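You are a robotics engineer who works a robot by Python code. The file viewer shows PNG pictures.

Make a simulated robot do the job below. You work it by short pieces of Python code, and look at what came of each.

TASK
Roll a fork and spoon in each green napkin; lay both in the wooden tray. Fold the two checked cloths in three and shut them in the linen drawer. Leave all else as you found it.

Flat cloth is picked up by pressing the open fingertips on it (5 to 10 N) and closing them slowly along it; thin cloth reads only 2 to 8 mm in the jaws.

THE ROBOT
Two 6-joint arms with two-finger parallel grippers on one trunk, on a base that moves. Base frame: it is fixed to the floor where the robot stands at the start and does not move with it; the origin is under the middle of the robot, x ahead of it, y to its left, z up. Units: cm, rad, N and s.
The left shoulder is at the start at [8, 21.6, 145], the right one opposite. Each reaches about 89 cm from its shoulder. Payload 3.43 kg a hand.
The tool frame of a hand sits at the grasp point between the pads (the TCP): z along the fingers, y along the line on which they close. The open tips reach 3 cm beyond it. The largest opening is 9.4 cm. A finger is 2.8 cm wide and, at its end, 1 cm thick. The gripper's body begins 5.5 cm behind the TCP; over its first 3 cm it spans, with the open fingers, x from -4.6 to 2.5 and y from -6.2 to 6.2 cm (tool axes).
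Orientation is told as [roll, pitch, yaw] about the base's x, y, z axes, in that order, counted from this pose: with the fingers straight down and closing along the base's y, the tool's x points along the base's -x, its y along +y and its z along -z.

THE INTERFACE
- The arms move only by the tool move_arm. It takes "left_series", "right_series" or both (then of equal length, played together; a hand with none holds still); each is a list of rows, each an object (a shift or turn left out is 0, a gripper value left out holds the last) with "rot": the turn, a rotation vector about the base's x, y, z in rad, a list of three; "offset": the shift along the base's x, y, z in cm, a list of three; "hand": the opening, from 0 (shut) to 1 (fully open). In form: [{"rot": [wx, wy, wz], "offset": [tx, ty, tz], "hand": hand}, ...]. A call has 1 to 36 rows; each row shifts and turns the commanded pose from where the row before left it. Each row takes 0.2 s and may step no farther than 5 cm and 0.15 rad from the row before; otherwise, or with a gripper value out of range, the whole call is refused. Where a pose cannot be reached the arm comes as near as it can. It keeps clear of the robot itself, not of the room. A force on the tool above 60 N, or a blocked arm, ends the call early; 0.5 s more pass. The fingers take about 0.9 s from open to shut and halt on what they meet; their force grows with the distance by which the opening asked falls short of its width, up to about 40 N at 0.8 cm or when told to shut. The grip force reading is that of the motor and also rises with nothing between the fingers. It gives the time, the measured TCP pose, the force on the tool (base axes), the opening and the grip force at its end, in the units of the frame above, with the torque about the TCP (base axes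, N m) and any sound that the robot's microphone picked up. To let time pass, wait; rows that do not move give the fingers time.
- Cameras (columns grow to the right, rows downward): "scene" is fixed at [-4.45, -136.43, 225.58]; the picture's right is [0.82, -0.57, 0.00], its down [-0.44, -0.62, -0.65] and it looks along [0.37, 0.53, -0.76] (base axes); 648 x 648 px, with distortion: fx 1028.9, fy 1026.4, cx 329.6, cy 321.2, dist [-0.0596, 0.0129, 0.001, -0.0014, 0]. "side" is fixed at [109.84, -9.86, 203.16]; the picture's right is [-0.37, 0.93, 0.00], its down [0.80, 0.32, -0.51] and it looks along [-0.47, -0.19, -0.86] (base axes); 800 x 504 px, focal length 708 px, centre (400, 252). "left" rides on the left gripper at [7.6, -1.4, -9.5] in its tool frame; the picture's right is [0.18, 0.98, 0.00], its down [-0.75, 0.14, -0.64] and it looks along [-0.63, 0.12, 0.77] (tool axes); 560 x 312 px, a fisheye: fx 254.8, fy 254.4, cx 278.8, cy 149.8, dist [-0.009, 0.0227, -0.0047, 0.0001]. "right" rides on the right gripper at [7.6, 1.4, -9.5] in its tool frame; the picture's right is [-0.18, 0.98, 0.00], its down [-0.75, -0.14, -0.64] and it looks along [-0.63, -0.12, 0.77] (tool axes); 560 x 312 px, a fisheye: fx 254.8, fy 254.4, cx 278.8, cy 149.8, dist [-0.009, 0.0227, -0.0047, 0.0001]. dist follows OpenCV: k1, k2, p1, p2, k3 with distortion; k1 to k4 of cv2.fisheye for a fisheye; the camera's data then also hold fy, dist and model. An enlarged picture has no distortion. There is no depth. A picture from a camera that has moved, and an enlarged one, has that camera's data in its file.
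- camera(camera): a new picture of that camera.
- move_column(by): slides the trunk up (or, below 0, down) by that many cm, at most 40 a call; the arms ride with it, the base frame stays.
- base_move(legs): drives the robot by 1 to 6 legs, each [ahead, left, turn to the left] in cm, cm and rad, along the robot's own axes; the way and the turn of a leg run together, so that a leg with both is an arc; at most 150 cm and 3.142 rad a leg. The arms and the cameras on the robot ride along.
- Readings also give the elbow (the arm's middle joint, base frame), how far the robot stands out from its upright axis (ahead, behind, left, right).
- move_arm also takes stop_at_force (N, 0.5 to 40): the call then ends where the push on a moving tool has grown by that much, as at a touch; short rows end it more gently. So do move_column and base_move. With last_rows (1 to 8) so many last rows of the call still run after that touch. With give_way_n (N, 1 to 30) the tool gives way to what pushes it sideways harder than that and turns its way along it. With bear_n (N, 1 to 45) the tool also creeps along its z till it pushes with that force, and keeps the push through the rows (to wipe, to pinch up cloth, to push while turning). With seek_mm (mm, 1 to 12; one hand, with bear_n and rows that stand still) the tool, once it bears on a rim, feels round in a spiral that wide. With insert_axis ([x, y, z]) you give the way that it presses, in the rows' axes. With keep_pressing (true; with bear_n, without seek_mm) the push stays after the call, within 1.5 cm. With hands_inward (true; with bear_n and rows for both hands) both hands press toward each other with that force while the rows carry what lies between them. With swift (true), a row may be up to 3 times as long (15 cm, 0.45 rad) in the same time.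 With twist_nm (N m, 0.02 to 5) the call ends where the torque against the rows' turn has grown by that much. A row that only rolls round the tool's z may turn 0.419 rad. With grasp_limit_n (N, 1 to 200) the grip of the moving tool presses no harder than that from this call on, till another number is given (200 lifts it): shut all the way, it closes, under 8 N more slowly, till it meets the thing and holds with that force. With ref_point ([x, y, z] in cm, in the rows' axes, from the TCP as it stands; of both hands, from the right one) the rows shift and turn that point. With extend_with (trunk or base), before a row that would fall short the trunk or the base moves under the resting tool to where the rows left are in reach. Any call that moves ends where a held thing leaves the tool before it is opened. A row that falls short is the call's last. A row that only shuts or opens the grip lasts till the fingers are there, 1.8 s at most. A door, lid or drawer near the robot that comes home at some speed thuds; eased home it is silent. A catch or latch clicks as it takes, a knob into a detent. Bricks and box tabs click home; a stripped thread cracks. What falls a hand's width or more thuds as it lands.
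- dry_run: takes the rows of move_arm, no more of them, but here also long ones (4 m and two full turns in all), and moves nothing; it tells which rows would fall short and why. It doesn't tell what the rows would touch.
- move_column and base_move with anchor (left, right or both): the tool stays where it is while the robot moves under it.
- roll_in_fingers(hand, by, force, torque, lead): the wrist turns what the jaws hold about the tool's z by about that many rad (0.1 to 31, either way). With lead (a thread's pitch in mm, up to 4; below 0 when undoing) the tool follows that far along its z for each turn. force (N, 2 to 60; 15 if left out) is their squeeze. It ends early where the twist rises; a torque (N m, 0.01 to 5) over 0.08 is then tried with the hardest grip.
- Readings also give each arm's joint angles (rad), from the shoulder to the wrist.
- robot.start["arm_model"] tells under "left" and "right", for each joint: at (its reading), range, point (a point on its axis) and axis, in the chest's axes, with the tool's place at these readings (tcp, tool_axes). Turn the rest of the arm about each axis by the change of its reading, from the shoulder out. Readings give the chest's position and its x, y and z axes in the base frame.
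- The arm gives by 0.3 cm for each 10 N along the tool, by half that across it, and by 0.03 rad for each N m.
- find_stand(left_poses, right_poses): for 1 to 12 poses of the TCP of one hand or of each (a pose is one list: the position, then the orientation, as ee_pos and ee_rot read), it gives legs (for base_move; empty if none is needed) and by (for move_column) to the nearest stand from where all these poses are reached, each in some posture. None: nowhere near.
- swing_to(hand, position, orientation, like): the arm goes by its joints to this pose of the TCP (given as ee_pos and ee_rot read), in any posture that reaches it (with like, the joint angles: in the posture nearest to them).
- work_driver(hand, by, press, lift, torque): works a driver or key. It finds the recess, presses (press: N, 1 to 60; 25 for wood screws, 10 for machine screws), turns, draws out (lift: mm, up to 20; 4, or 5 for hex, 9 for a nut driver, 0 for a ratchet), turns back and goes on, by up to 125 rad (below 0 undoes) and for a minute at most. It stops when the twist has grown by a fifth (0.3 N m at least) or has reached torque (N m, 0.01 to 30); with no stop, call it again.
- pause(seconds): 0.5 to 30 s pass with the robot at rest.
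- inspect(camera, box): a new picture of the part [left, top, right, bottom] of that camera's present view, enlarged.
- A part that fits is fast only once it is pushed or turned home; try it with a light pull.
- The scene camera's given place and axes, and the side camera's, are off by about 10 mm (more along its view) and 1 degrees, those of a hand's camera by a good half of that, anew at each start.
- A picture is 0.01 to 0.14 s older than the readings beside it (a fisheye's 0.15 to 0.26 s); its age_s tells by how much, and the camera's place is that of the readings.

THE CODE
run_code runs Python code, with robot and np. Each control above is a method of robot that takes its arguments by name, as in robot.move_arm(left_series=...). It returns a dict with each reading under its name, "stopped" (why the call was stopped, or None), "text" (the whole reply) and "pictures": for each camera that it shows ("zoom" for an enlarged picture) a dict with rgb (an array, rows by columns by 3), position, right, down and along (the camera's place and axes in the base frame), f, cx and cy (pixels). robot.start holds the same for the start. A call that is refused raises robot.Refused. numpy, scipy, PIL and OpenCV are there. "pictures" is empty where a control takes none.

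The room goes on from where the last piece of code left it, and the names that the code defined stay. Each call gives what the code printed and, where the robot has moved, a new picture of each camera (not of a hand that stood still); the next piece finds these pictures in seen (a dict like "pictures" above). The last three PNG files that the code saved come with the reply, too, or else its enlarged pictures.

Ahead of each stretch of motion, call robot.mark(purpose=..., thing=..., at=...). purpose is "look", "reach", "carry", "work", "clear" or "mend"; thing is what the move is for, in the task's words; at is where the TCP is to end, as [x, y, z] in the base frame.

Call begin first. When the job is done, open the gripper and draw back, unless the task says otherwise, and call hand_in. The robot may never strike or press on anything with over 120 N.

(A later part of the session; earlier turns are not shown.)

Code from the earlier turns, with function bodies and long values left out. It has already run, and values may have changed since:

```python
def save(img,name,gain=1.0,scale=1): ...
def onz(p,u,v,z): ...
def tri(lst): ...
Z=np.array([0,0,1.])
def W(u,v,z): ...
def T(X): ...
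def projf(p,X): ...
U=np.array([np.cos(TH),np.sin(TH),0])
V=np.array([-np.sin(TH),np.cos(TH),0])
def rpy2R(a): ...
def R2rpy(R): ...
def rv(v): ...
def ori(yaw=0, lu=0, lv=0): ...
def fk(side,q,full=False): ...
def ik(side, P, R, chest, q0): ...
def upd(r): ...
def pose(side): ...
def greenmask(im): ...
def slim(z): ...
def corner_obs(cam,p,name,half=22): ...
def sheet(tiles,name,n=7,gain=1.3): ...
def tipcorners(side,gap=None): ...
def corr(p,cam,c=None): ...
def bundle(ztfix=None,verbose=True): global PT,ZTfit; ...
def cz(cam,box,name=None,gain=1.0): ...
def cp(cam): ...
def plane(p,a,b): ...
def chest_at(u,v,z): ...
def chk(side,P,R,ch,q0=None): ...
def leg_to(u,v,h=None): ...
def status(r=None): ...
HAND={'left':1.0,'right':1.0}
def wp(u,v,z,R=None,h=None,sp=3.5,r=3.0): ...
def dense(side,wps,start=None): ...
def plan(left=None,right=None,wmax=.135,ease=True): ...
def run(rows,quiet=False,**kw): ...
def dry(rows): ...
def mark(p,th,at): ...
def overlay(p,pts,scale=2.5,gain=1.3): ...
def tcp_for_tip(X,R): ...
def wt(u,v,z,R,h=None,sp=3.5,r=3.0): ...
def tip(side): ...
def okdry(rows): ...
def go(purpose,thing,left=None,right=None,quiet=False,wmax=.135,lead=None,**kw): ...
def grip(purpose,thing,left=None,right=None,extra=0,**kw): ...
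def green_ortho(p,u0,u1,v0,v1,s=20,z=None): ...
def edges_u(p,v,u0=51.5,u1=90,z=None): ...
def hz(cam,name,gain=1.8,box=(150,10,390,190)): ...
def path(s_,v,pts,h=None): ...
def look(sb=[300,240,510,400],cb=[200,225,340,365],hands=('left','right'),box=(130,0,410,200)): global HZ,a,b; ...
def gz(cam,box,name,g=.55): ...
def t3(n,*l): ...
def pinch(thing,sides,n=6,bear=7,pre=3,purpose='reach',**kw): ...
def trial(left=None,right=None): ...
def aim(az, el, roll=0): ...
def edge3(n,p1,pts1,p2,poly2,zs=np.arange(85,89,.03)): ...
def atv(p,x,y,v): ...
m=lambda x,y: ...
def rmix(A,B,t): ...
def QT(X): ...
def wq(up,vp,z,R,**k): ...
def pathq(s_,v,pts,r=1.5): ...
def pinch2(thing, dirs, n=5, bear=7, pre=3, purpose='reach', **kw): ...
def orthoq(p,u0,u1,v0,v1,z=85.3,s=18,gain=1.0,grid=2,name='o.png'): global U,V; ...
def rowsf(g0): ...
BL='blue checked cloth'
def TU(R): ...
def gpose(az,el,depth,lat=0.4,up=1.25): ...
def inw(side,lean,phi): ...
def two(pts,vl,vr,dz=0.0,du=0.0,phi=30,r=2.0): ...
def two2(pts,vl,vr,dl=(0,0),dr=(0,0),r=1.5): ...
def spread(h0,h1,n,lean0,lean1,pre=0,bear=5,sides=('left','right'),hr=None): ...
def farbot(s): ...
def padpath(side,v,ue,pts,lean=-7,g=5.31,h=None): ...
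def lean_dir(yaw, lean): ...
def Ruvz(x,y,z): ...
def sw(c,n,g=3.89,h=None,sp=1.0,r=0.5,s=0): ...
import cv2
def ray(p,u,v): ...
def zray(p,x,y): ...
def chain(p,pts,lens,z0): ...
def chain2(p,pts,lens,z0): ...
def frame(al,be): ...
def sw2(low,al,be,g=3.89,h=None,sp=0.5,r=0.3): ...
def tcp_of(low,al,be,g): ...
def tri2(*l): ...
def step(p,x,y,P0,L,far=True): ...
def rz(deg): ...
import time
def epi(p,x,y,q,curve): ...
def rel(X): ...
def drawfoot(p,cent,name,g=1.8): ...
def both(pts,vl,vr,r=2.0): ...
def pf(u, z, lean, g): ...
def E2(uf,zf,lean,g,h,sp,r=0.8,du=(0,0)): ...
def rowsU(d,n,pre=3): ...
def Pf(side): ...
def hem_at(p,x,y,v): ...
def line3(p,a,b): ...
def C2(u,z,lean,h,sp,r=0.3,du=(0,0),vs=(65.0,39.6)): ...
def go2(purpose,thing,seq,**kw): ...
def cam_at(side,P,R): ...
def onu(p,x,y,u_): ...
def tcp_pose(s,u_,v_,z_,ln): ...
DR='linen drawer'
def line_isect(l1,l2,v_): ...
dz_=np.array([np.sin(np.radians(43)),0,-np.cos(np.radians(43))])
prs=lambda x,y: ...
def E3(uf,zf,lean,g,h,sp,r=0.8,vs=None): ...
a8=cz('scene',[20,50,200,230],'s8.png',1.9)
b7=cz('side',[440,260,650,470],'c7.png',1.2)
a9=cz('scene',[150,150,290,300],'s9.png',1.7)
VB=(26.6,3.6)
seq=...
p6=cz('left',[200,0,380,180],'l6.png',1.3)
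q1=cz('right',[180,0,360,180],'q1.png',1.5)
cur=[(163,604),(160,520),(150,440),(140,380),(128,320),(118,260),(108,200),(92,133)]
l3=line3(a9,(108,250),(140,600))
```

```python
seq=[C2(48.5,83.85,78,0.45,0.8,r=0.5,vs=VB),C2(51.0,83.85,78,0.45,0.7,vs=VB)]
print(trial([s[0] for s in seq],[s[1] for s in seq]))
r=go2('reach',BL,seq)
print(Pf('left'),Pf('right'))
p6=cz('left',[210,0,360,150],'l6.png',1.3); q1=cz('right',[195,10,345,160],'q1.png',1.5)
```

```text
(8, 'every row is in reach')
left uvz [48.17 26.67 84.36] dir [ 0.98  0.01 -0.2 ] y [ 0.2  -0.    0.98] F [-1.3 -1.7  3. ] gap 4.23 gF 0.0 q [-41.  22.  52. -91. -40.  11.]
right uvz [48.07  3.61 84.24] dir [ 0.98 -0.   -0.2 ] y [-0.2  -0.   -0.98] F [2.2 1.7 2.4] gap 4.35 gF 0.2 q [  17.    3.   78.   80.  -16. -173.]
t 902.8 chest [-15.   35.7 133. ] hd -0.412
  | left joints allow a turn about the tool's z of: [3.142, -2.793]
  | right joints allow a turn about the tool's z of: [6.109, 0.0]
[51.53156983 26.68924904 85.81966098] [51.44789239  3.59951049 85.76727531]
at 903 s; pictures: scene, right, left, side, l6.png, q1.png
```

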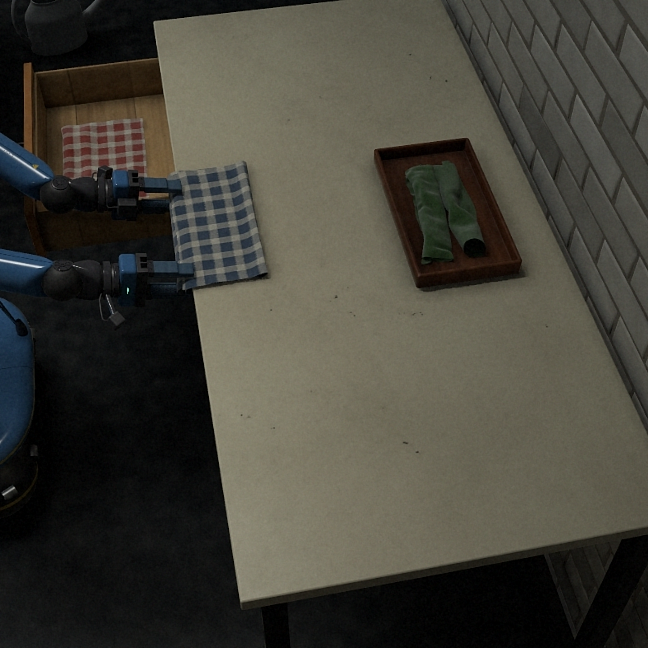

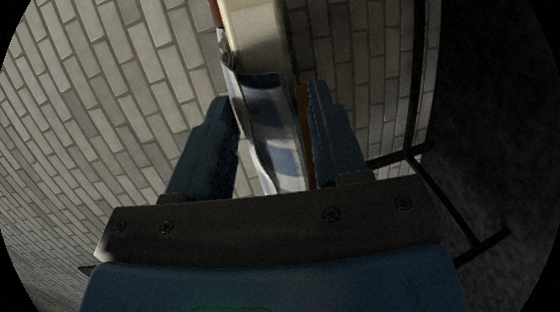

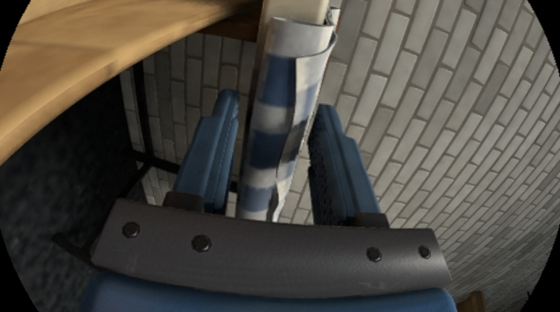

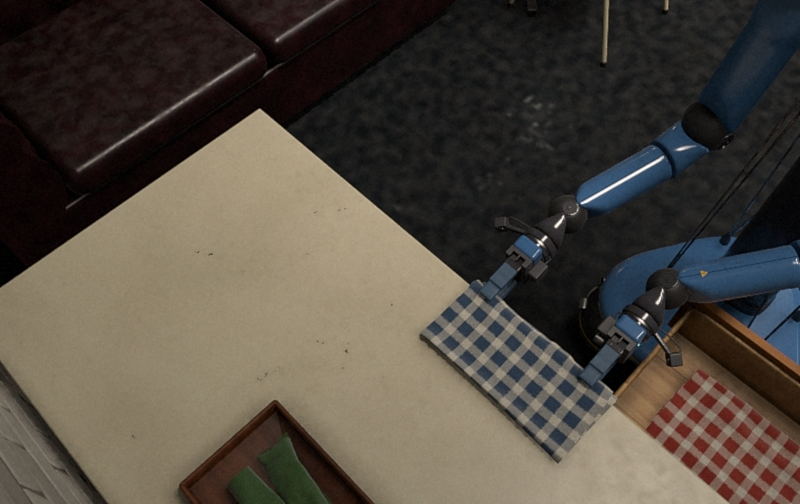

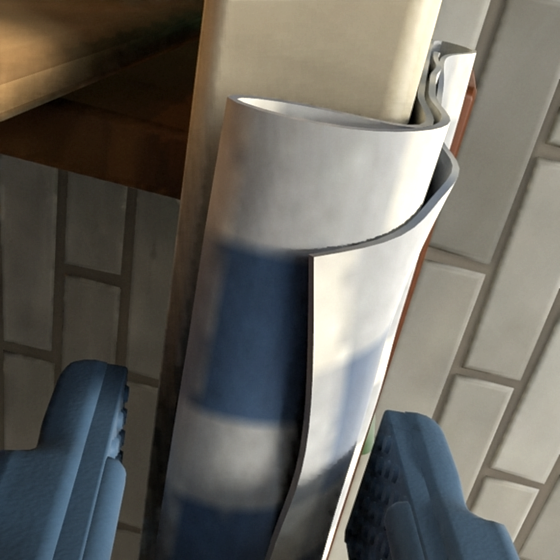

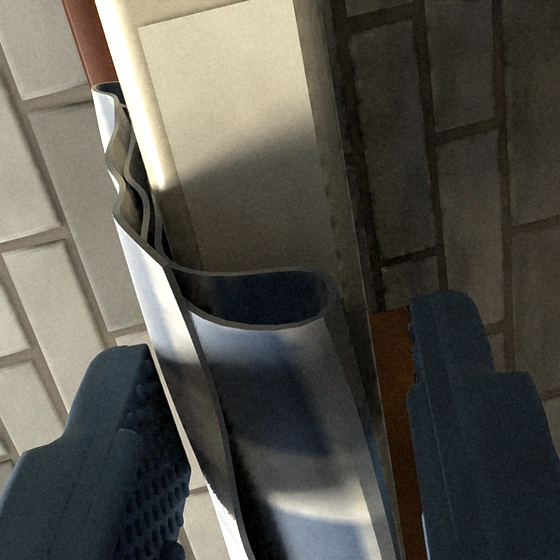

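```python
dus=[-0.15]*5+[0.05]*3
L_=[{'offset':list(map(float,dus[i]*U+0.215*Z)),'hand':float(0.45*(1-(i+1)/8))} for i in range(8)]+[{'hand':0.0}]*2
mark('reach',BL,W(47.5,26.6,86))
r=upd(robot.move_arm(left_series=L_,right_series=L_,grasp_limit_n=25)); HAND['left']=0.0; HAND['right']=0.0; status(r)
p6=cz('left',[210,0,360,150],'l6.png',1.3); q1=cz('right',[195,10,345,160],'q1.png',1.5)
a9=cz('scene',[150,150,290,300],'s9.png',1.7)
```

```text
left uvz [47.53 26.67 86.06] dir [ 0.98  0.   -0.2 ] y [ 0.2  -0.    0.98] F [-2.3 -0.9  1.9] gap 0.37 gF 25.2 q [-42.  20.  59. -85. -41.   4.]
right uvz [47.46  3.57 85.91] dir [ 0.98 -0.   -0.2 ] y [-0.2  -0.   -0.98] F [2.5 2.2 0.2] gap 1.33 gF 22.8 q [  17.    2.   83.   70.  -18. -163.]
t 905.6 chest [-15.   35.7 133. ] hd -0.412
  | left_mean force: [-2.97, 0.37, 1.92]
  | right_mean force: [3.14, 1.28, 0.11]
  | left joints allow a turn about the tool's z of: [2.967, -2.967]
  | right joints allow a turn about the tool's z of: [5.76, -0.175]
at 906 s; pictures: scene, right, left, side, l6.png, q1.png, s9.png
```

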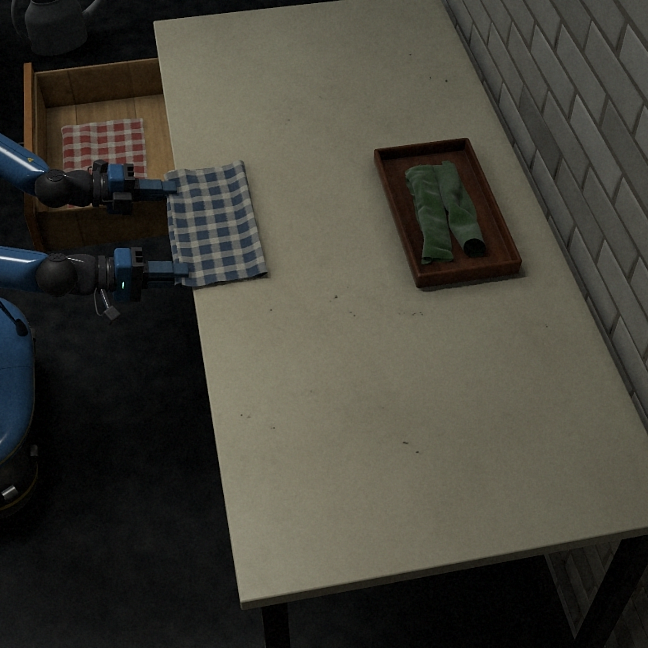

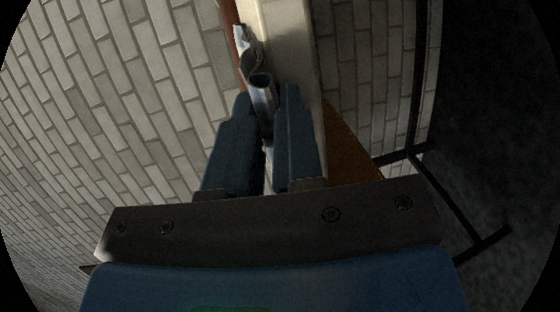

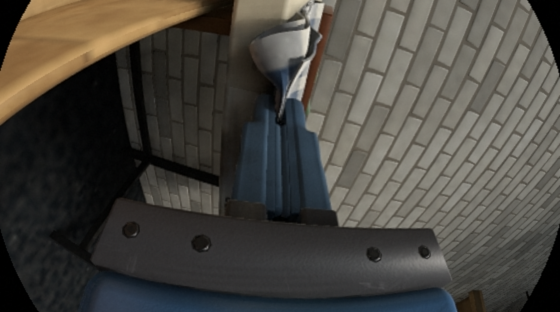

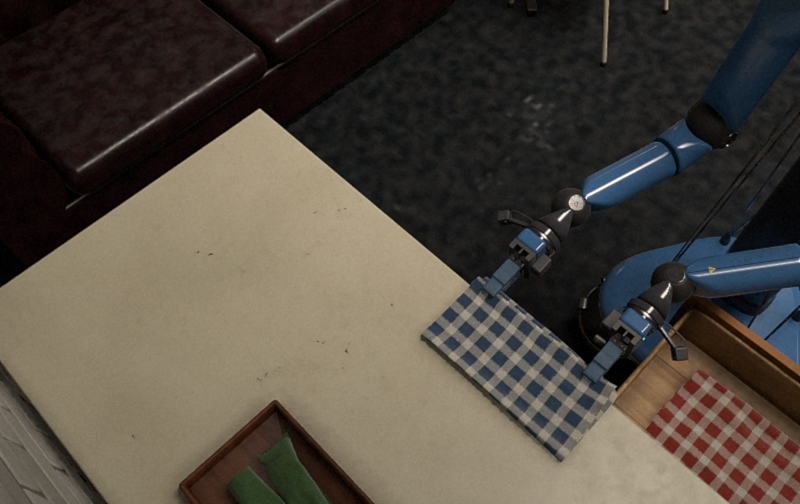

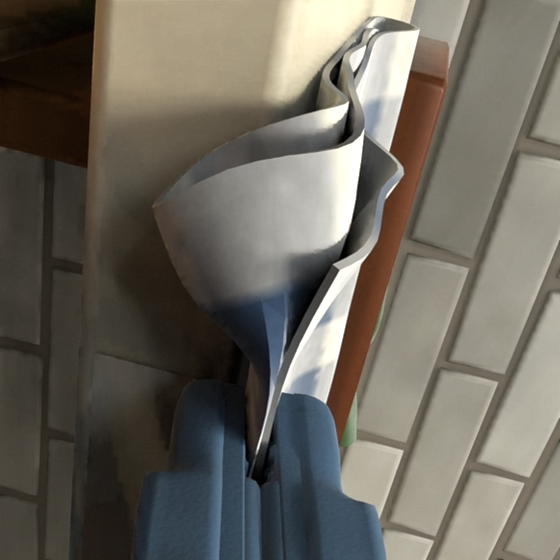

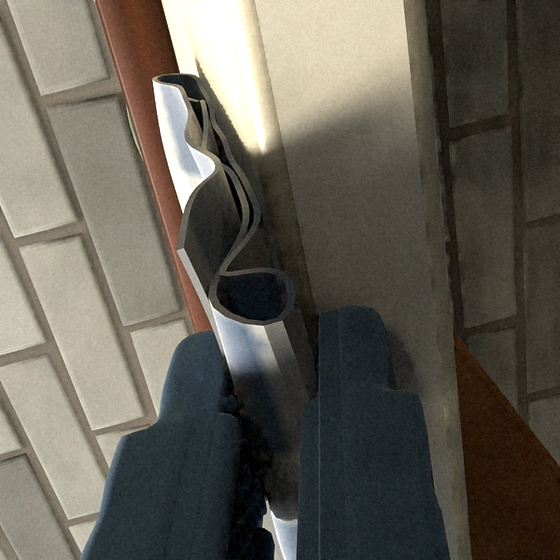

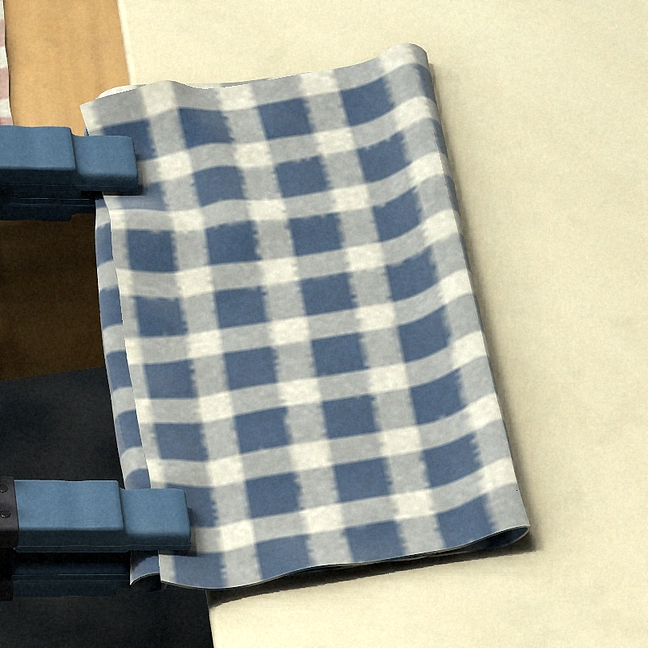

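```python
seq=[C2(50.1,88.5,67,None,1.3,r=1,vs=VB),C2(50,94,53,None,1.8,r=1.5,vs=VB),C2(49,99,43,None,1.8,r=1.5,vs=(27.6,4.6)),C2(47.2,102,38,None,1.8,r=2,vs=(32,9))]
print(trial([s[0] for s in seq],[s[1] for s in seq]))
r=go2('carry',BL,seq)
time.sleep(0.7)
p6=cz('left',[150,0,390,200],'l6.png',1.3); q1=cz('right',[170,0,410,200],'q1.png',1.5)
a8=cz('scene',[90,100,250,280],'s8.png',1.8)
```

```text
(14, 'every row is in reach')
left uvz [ 45.34  31.99 104.36] dir [ 0.61  0.   -0.79] y [ 0.79 -0.    0.61] F [-0.3 -1.2  0.6] gap 0.37 gF 25.4 q [-32.  28. 102. -19. -96. -66.]
right uvz [ 45.36   8.96 104.4 ] dir [ 0.61  0.01 -0.79] y [-0.79  0.   -0.61] F [ 1.8  2.6 -0.4] gap 1.33 gF 22.4 q [  8.  19. 117.   5. -99. -95.]
t 908.8 chest [-15.   35.7 133. ] hd -0.412
  | left joints allow a turn about the tool's z of: [1.745, -4.014]
  | right joints allow a turn about the tool's z of: [4.538, -1.222]
at 911 s; pictures: scene, right, left, side, l6.png, q1.png, s8.png
```

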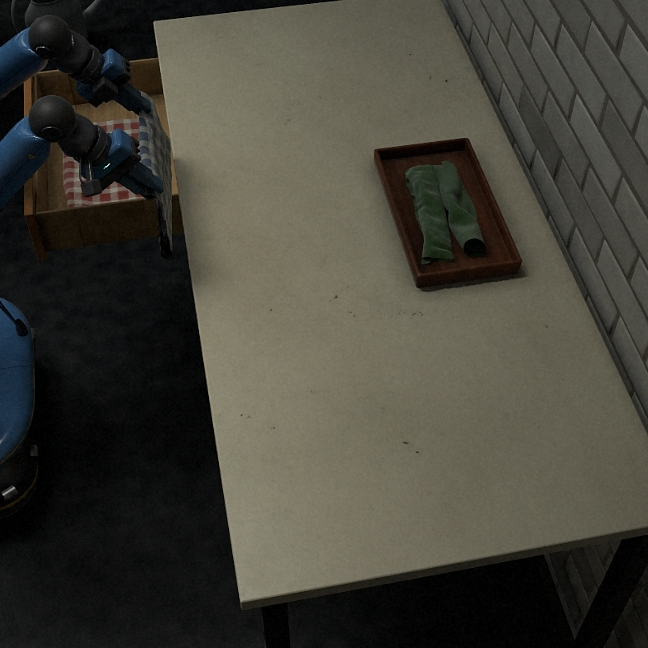

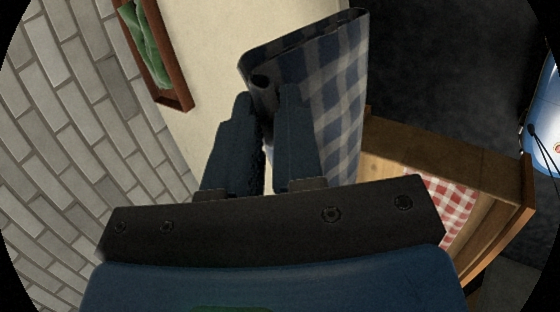

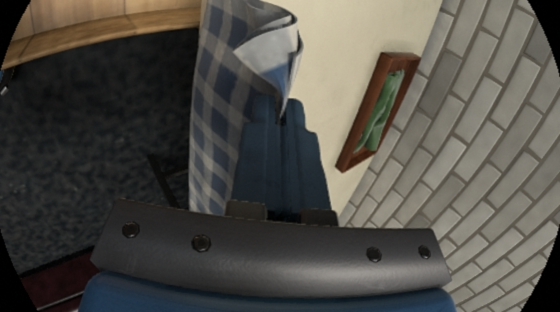

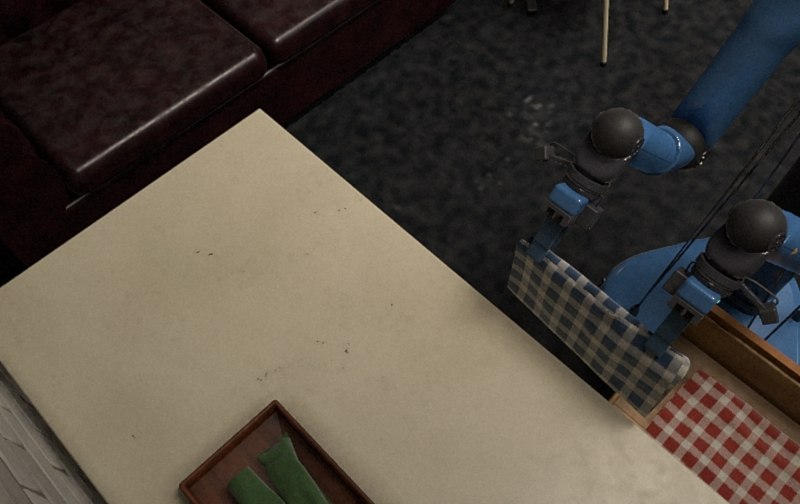

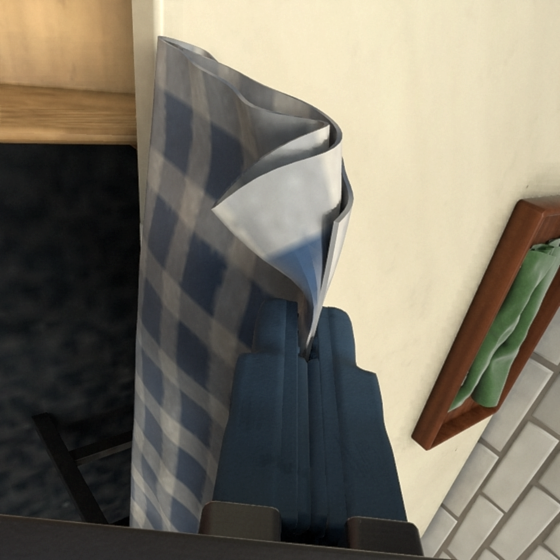

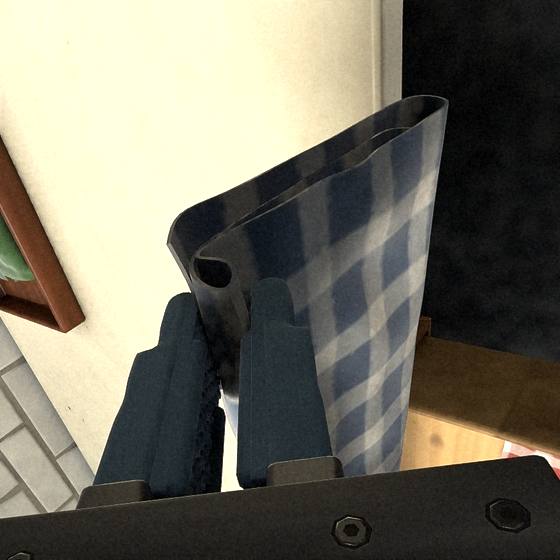

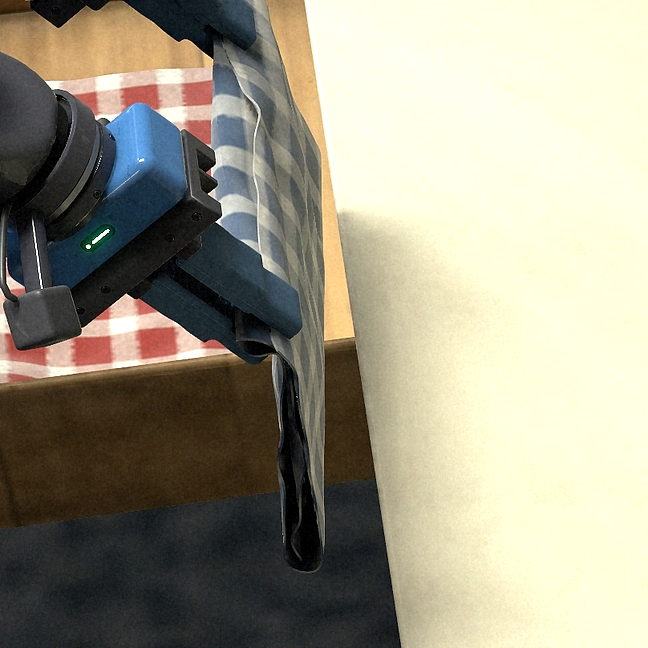

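```python
V4=(65.4,42.4)
seq=[C2(44.5,101,37,None,3.2,r=4,vs=(56,33)),C2(42.4,96,34,None,2.2,r=2.5,vs=V4),C2(41.9,88,29,None,1.6,r=1.5,vs=V4),C2(41.6,85.3,26,None,1.2,r=1.2,vs=V4),C2(39.3,82.3,22,None,1.3,r=1.5,vs=V4),C2(35.6,78.5,16,None,1.3,r=1.5,vs=V4),C2(32.2,75.0,10,None,1.1,vs=V4)]
print(trial([s[0] for s in seq],[s[1] for s in seq]))
r=go2('carry',BL,seq)
time.sleep(0.3)
p6=cz('left',[200,0,480,220],'l6.png',1.4); q1=cz('right',[80,0,360,220],'q1.png',1.6)
a8=cz('scene',[20,50,200,230],'s8.png',1.9)
```

```text
(32, 'every row is in reach')
left uvz [31.77 65.41 78.01] dir [ 0.18  0.   -0.98] y [0.98 0.01 0.18] F [-0.2 -0.1  0.5] gap 0.37 gF 24.3 q [  13.    1.   98.    2.  -89. -102.]
right uvz [31.67 42.47 77.94] dir [ 0.18  0.   -0.98] y [-0.98 -0.   -0.18] F [2.1 0.8 1.7] gap 1.29 gF 20.6 q [-39.  15.  80.  -6. -87. -51.]
t 918.1 chest [-15.   35.7 133. ] hd -0.412
  | left joints allow a turn about the tool's z of: [1.222, -4.712]
  | right joints allow a turn about the tool's z of: [3.84, -2.094]
at 918 s; pictures: scene, right, left, side, l6.png, q1.png, s8.png
```

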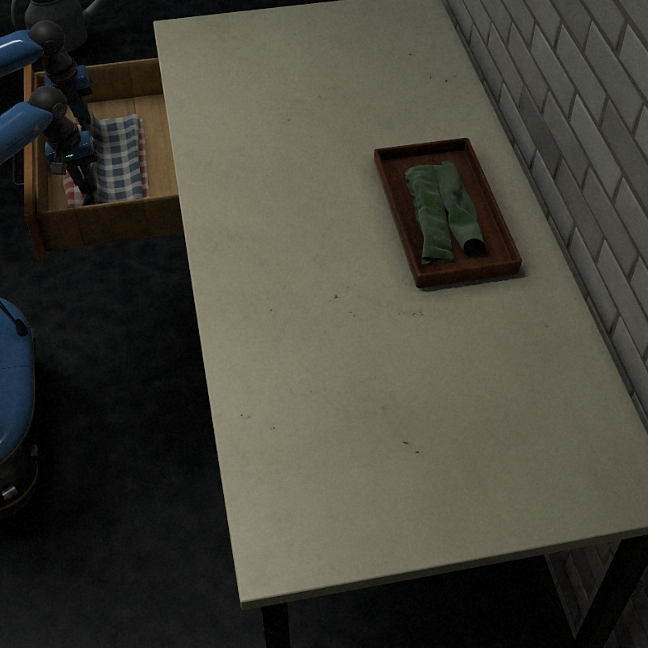

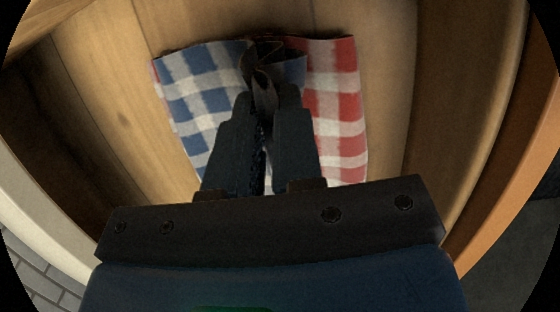

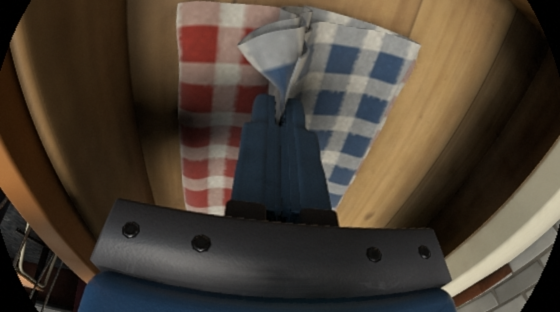

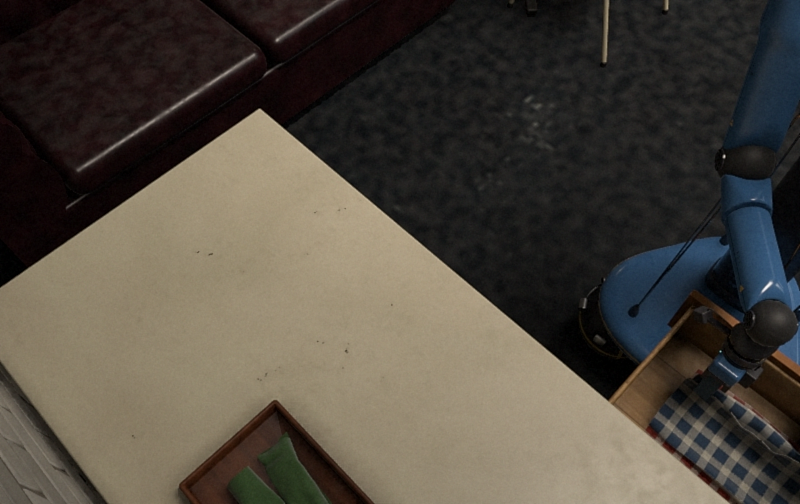

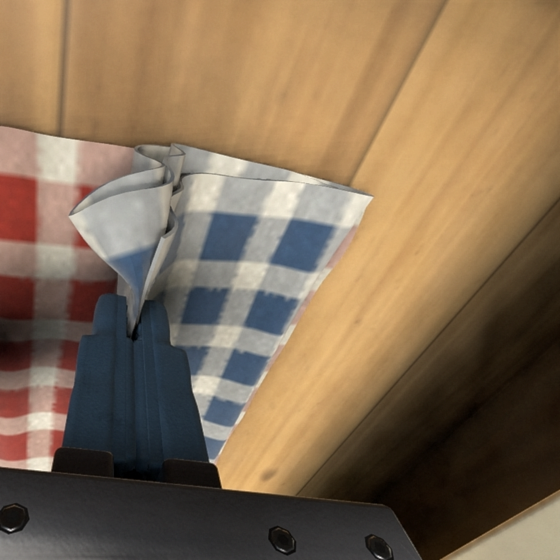

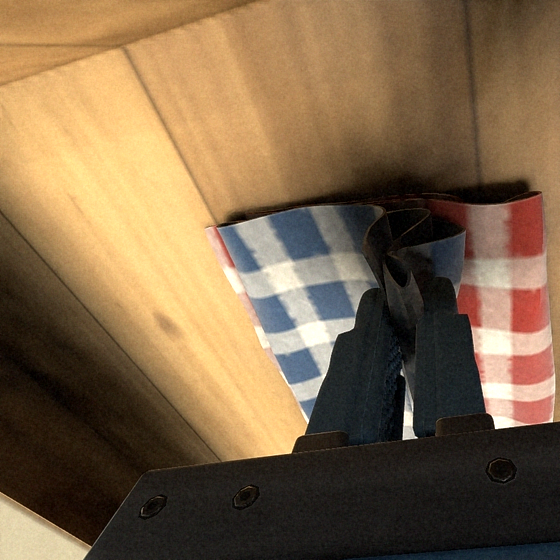

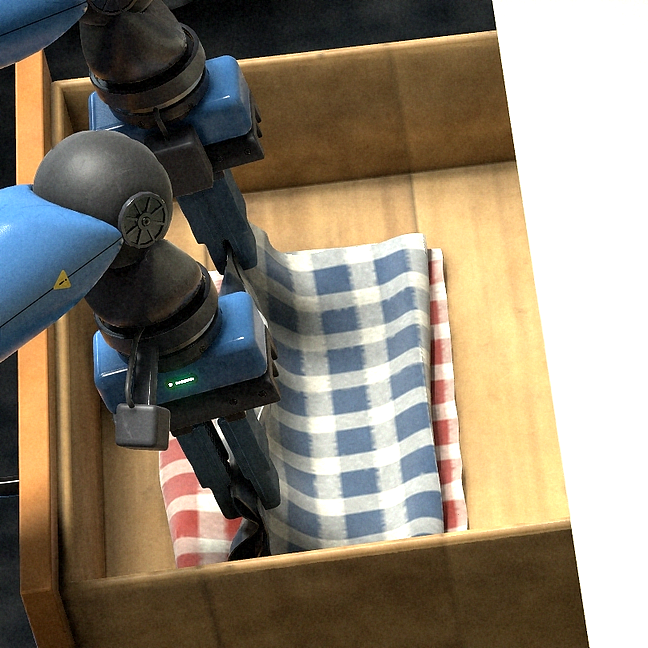

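```python
seq=[C2(30.6,74.7,7,None,0.6,r=0.7,vs=V4),C2(29.0,73.6,4,None,0.6,vs=V4)]
r=go2('carry',BL,seq)
time.sleep(0.3)
p6=cz('left',[200,0,480,220],'l6.png',1.4); q1=cz('right',[80,0,360,220],'q1.png',1.8)
a8=cz('scene',[20,50,200,230],'s8.png',1.9)
```

```text
left uvz [28.75 65.41 76.54] dir [ 0.07 -0.   -1.  ] y [ 1.   -0.    0.07] F [ 0.3 -0.2 -0.3] gap 0.37 gF 24.6 q [  13.   -1.   98.    1.  -93. -103.]
right uvz [28.77 42.37 76.6 ] dir [ 0.07 -0.   -1.  ] y [-1.    0.   -0.07] F [ 1.6  0.5 -1.2] gap 0.35 gF 22.6 q [-39.  14.  79.  -3. -90. -50.]
t 919.8 chest [-15.   35.7 133. ] hd -0.412
  | left joints allow a turn about the tool's z of: [1.047, -4.712]
  | right joints allow a turn about the tool's z of: [3.84, -2.094]
at 920 s; pictures: scene, right, left, side, l6.png, q1.png, s8.png
```

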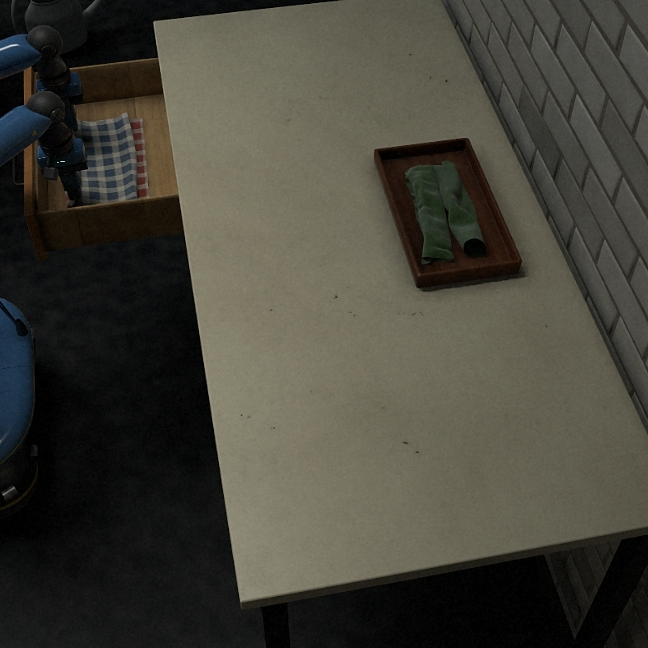

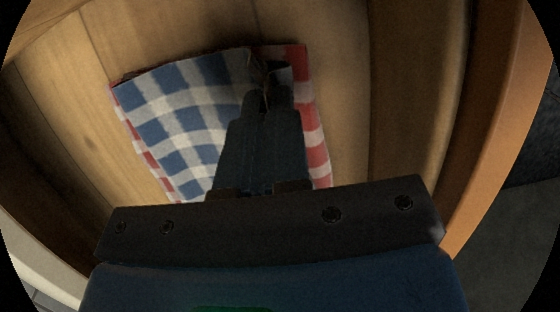

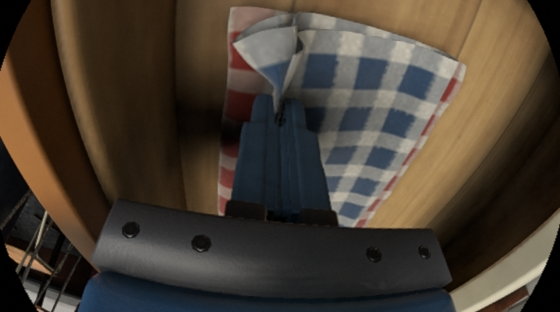

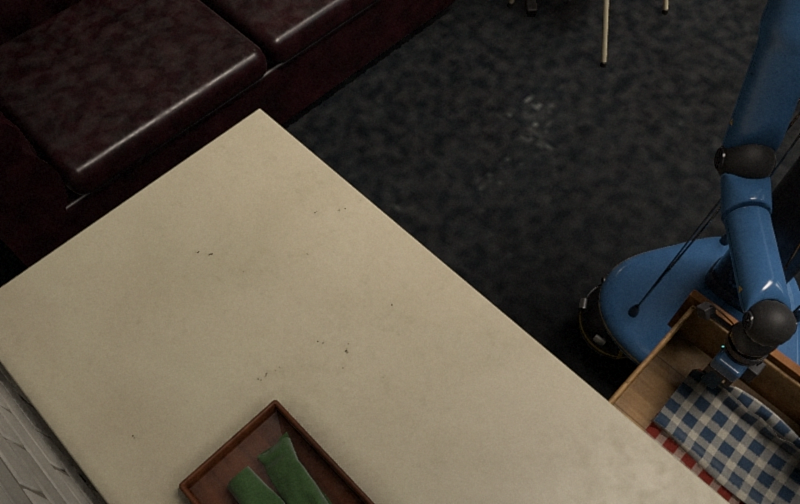

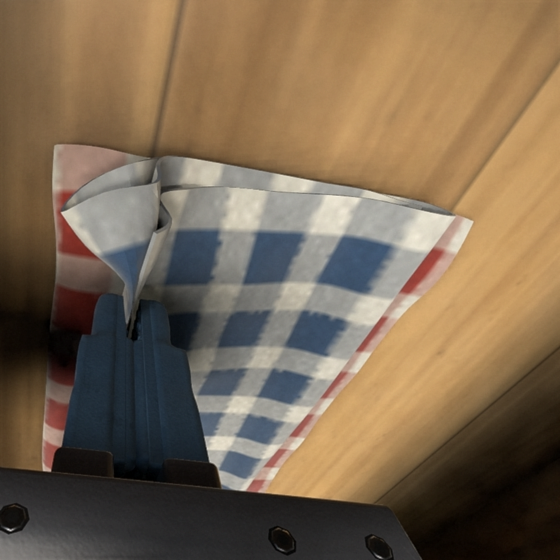

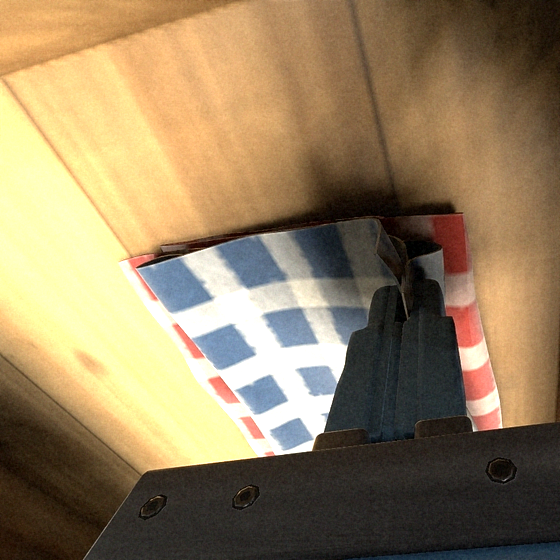

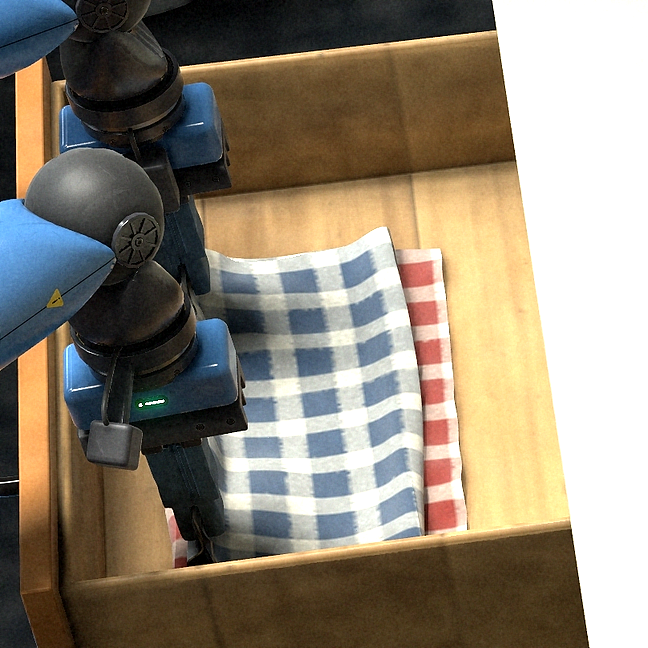

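```python
seq=[C2(28.2,73.5,-2,0.22,0.3,r=0.2,vs=V4),C2(27.0,73.2,-10,0.38,0.45,r=0.4,vs=V4),C2(27.3,77,-8,0.38,1.2,r=1,vs=V4),C2(29.5,83,6,0.38,2.2,vs=V4)]
print(trial([s[0] for s in seq],[s[1] for s in seq]))
r=go2('clear',BL,seq,grasp_limit_n=200)
time.sleep(0.7)
p6=cz('left',[170,0,450,220],'l6.png',1.5); q1=cz('right',[110,0,390,220],'q1.png',1.7)
a8=cz('scene',[20,50,200,230],'s8.png',1.9)
```

```text
(11, 'every row is in reach')
left uvz [29.23 65.33 86.09] dir [ 0.1   0.   -0.99] y [ 1.  -0.   0.1] F [0.7 1.7 0.1] gap 3.56 gF 0.1 q [  13.    2.  112.    1. -109. -103.]
right uvz [29.17 42.4  85.99] dir [ 0.1  -0.   -0.99] y [-0.99  0.   -0.1 ] F [ 1.4  1.  -0.5] gap 3.5 gF 0.1 q [ -40.   15.   94.   -4. -105.  -51.]
t 922.5 chest [-15.   35.7 133. ] hd -0.412
  | left joints allow a turn about the tool's z of: [1.222, -4.712]
  | right joints allow a turn about the tool's z of: [3.84, -2.094]
at 922 s; pictures: scene, right, left, side, l6.png, q1.png, s8.png
```

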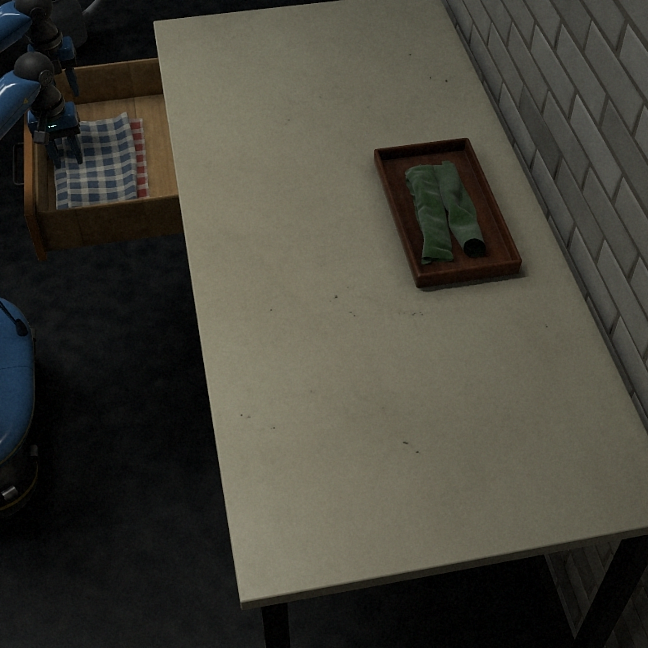

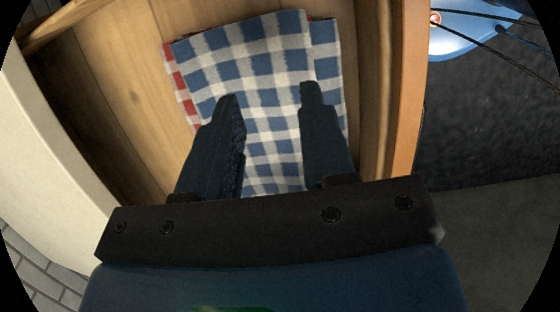

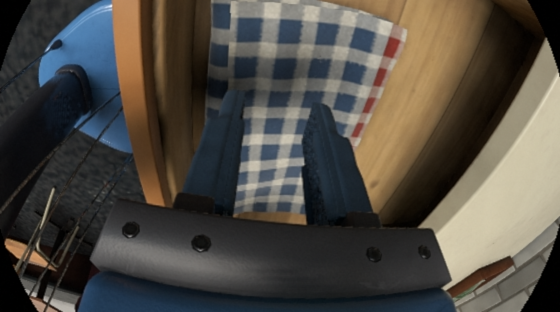

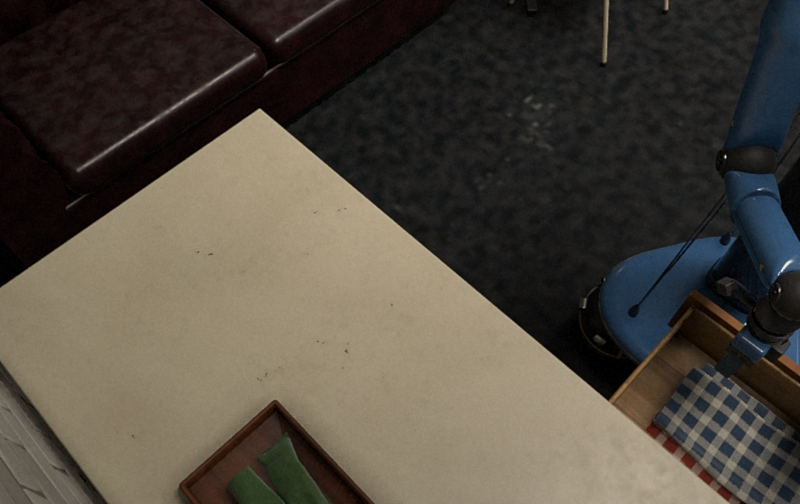

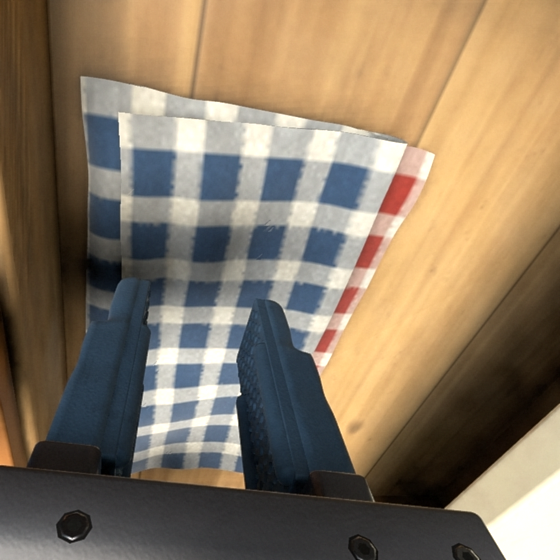

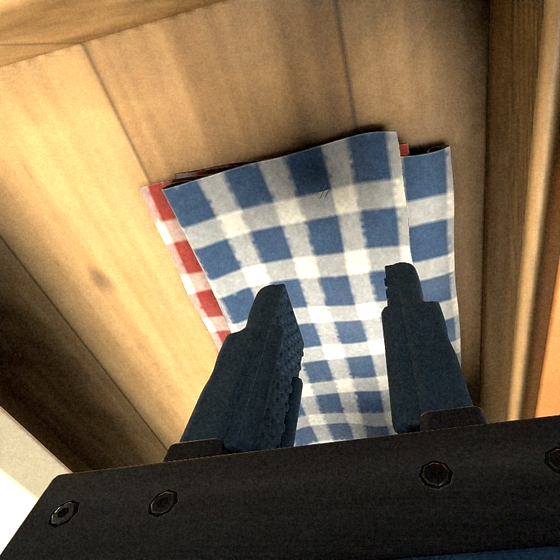

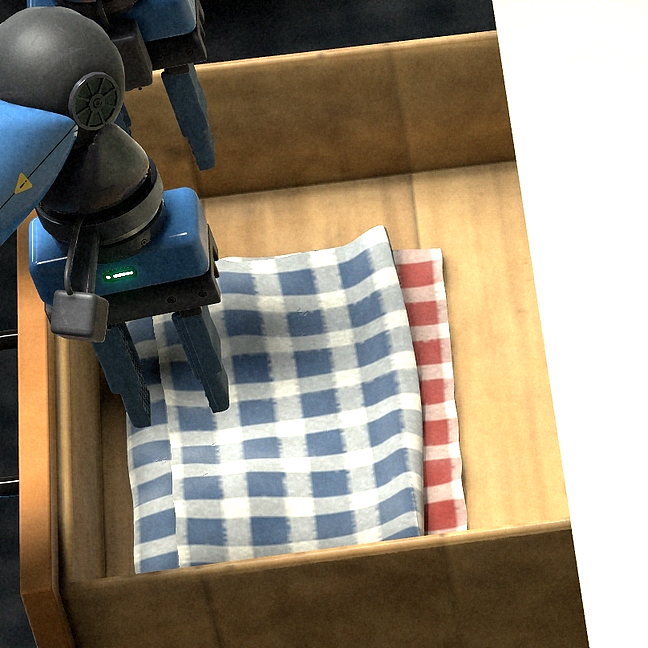

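```python
Rd=ori(-90,43); Bc=np.array([16.1,55.5,72.96])
Lw=[wt(24,62,87.5,ori(-90,18),h=0.3,sp=3,r=2),wt(14,56.3,85,ori(-90,32),h=0.28,sp=3,r=2.5),wt(*(Bc-3.5*dz_),Rd,h=0.28,sp=2.5,r=1.5),wt(*(Bc+1.4*dz_),Rd,h=0.28,sp=1.0)]
Rw=[wt(29,38,89,ori(90,14),sp=3,r=2),wt(28,28,94,ori(90,22),sp=3,r=2),wt(27,20,96,ori(90,26),sp=3,r=2),wt(27,18,96,ori(90,26),sp=1)]
print(trial(Lw,Rw))
r=go('reach',DR,left=Lw,right=Rw)
p6=cz('left',[190,30,370,200],'l6.png',1.7)
b7=cz('side',[600,330,800,504],'c7.png',1.6)
a8=cz('scene',[20,50,200,230],'s8.png',1.9)
```

```text
(17, 'every row is in reach')
left uvz [15.03 55.51 74.08] dir [ 0.68  0.   -0.73] y [0.73 0.   0.68] F [-1.8 -0.4  1.4] gap 2.58 gF 0.0 q [-12. -40. 111. -17. -30. -66.]
right uvz [25.69 18.   98.68] dir [ 0.44  0.   -0.9 ] y [-0.9  -0.   -0.44] F [1.2 2.5 0. ] gap 3.5 gF 0.0 q [  -9.   -7.  143.   -4. -111.  -83.]
t 926.3 chest [-15.   35.7 133. ] hd -0.412
  | left joints allow a turn about the tool's z of: [1.745, -4.189]
  | right joints allow a turn about the tool's z of: [4.363, -1.396]
at 926 s; pictures: scene, right, left, side, l6.png, c7.png, s8.png
```

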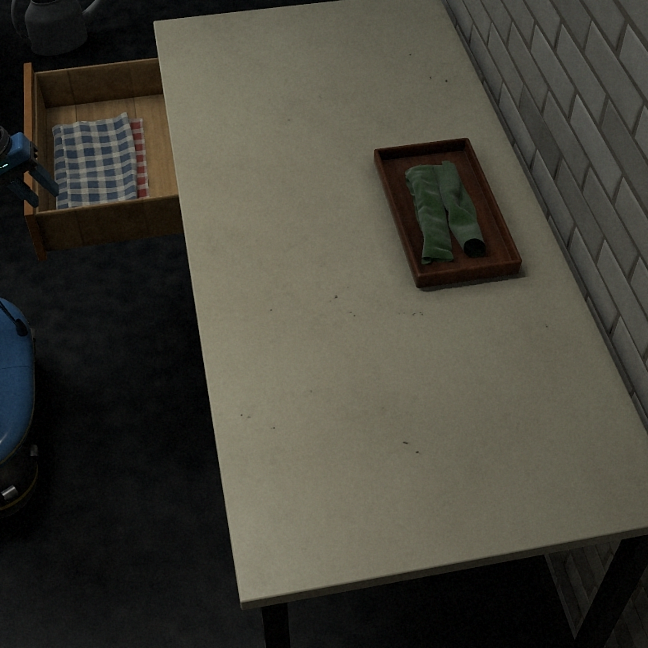

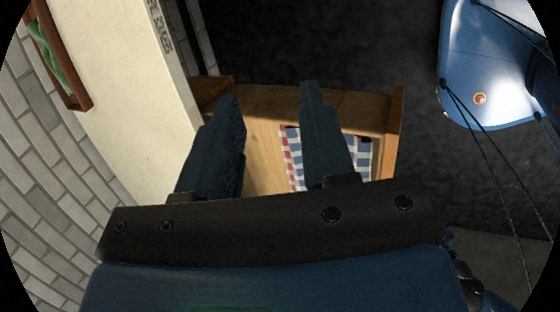

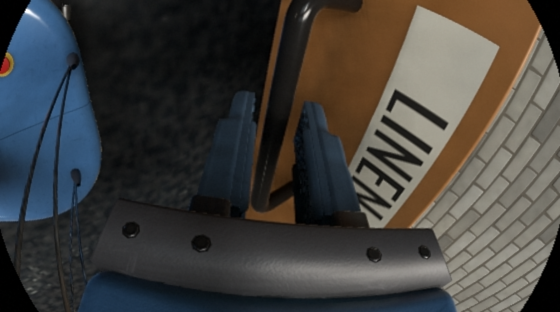

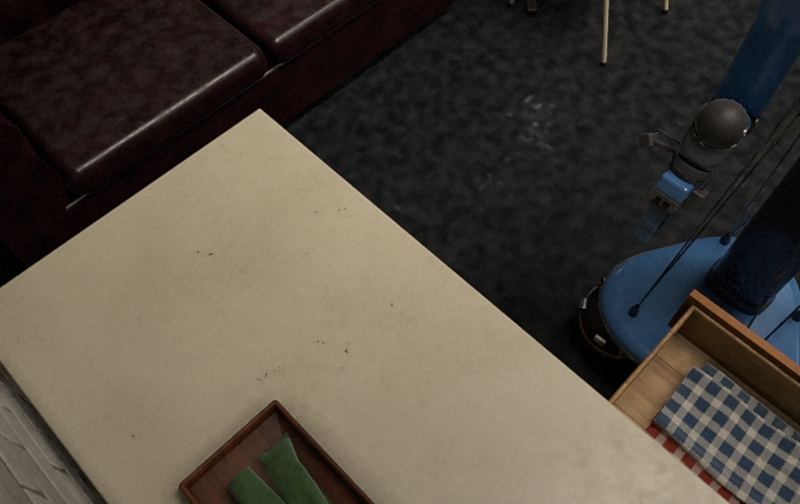

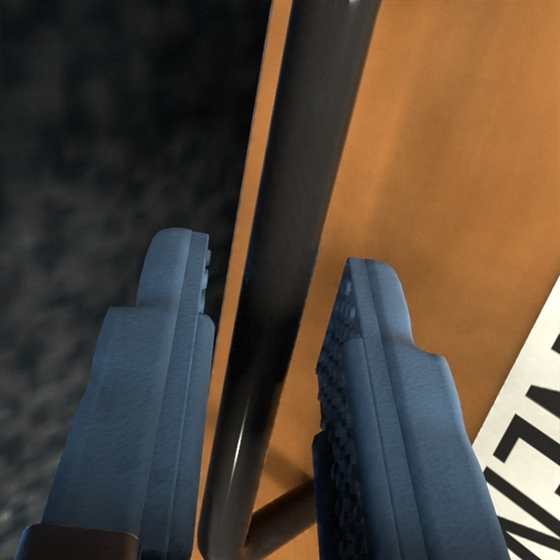

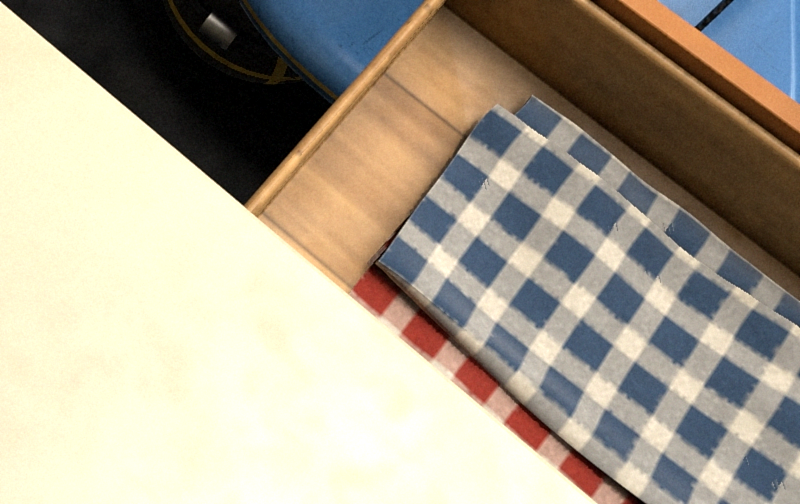

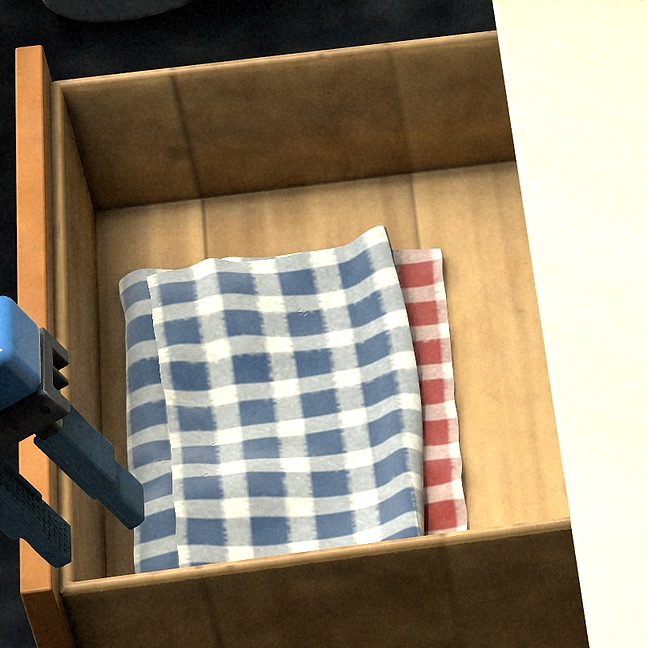

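```python
q1=cz('right',[125,0,195,70],'q1.png',1.4)
pr=cp('right')
def face_ortho(p,v0,v1,z0,z1,u_=51.0,s=40):
    vs_=np.arange(v1,v0,-1/s); zs=np.arange(z1,z0,-1/s); VV,ZZ=np.meshgrid(vs_,zs)
    X=u_*U[None,:]+VV.reshape(-1,1)*V[None,:]+ZZ.reshape(-1,1)*Z[None,:]+W(0,0,0)[None,:]
    xy=projf(p,X).reshape(VV.shape+(2,)).astype(np.float32)
    return cv2.remap(p['rgb'],xy[...,0],xy[...,1],cv2.INTER_CUBIC)
save(face_ortho(q1,2,27,81,86),'lab.png',1.4)
```

```text
at 926 s; pictures: q1.png, lab.png
```

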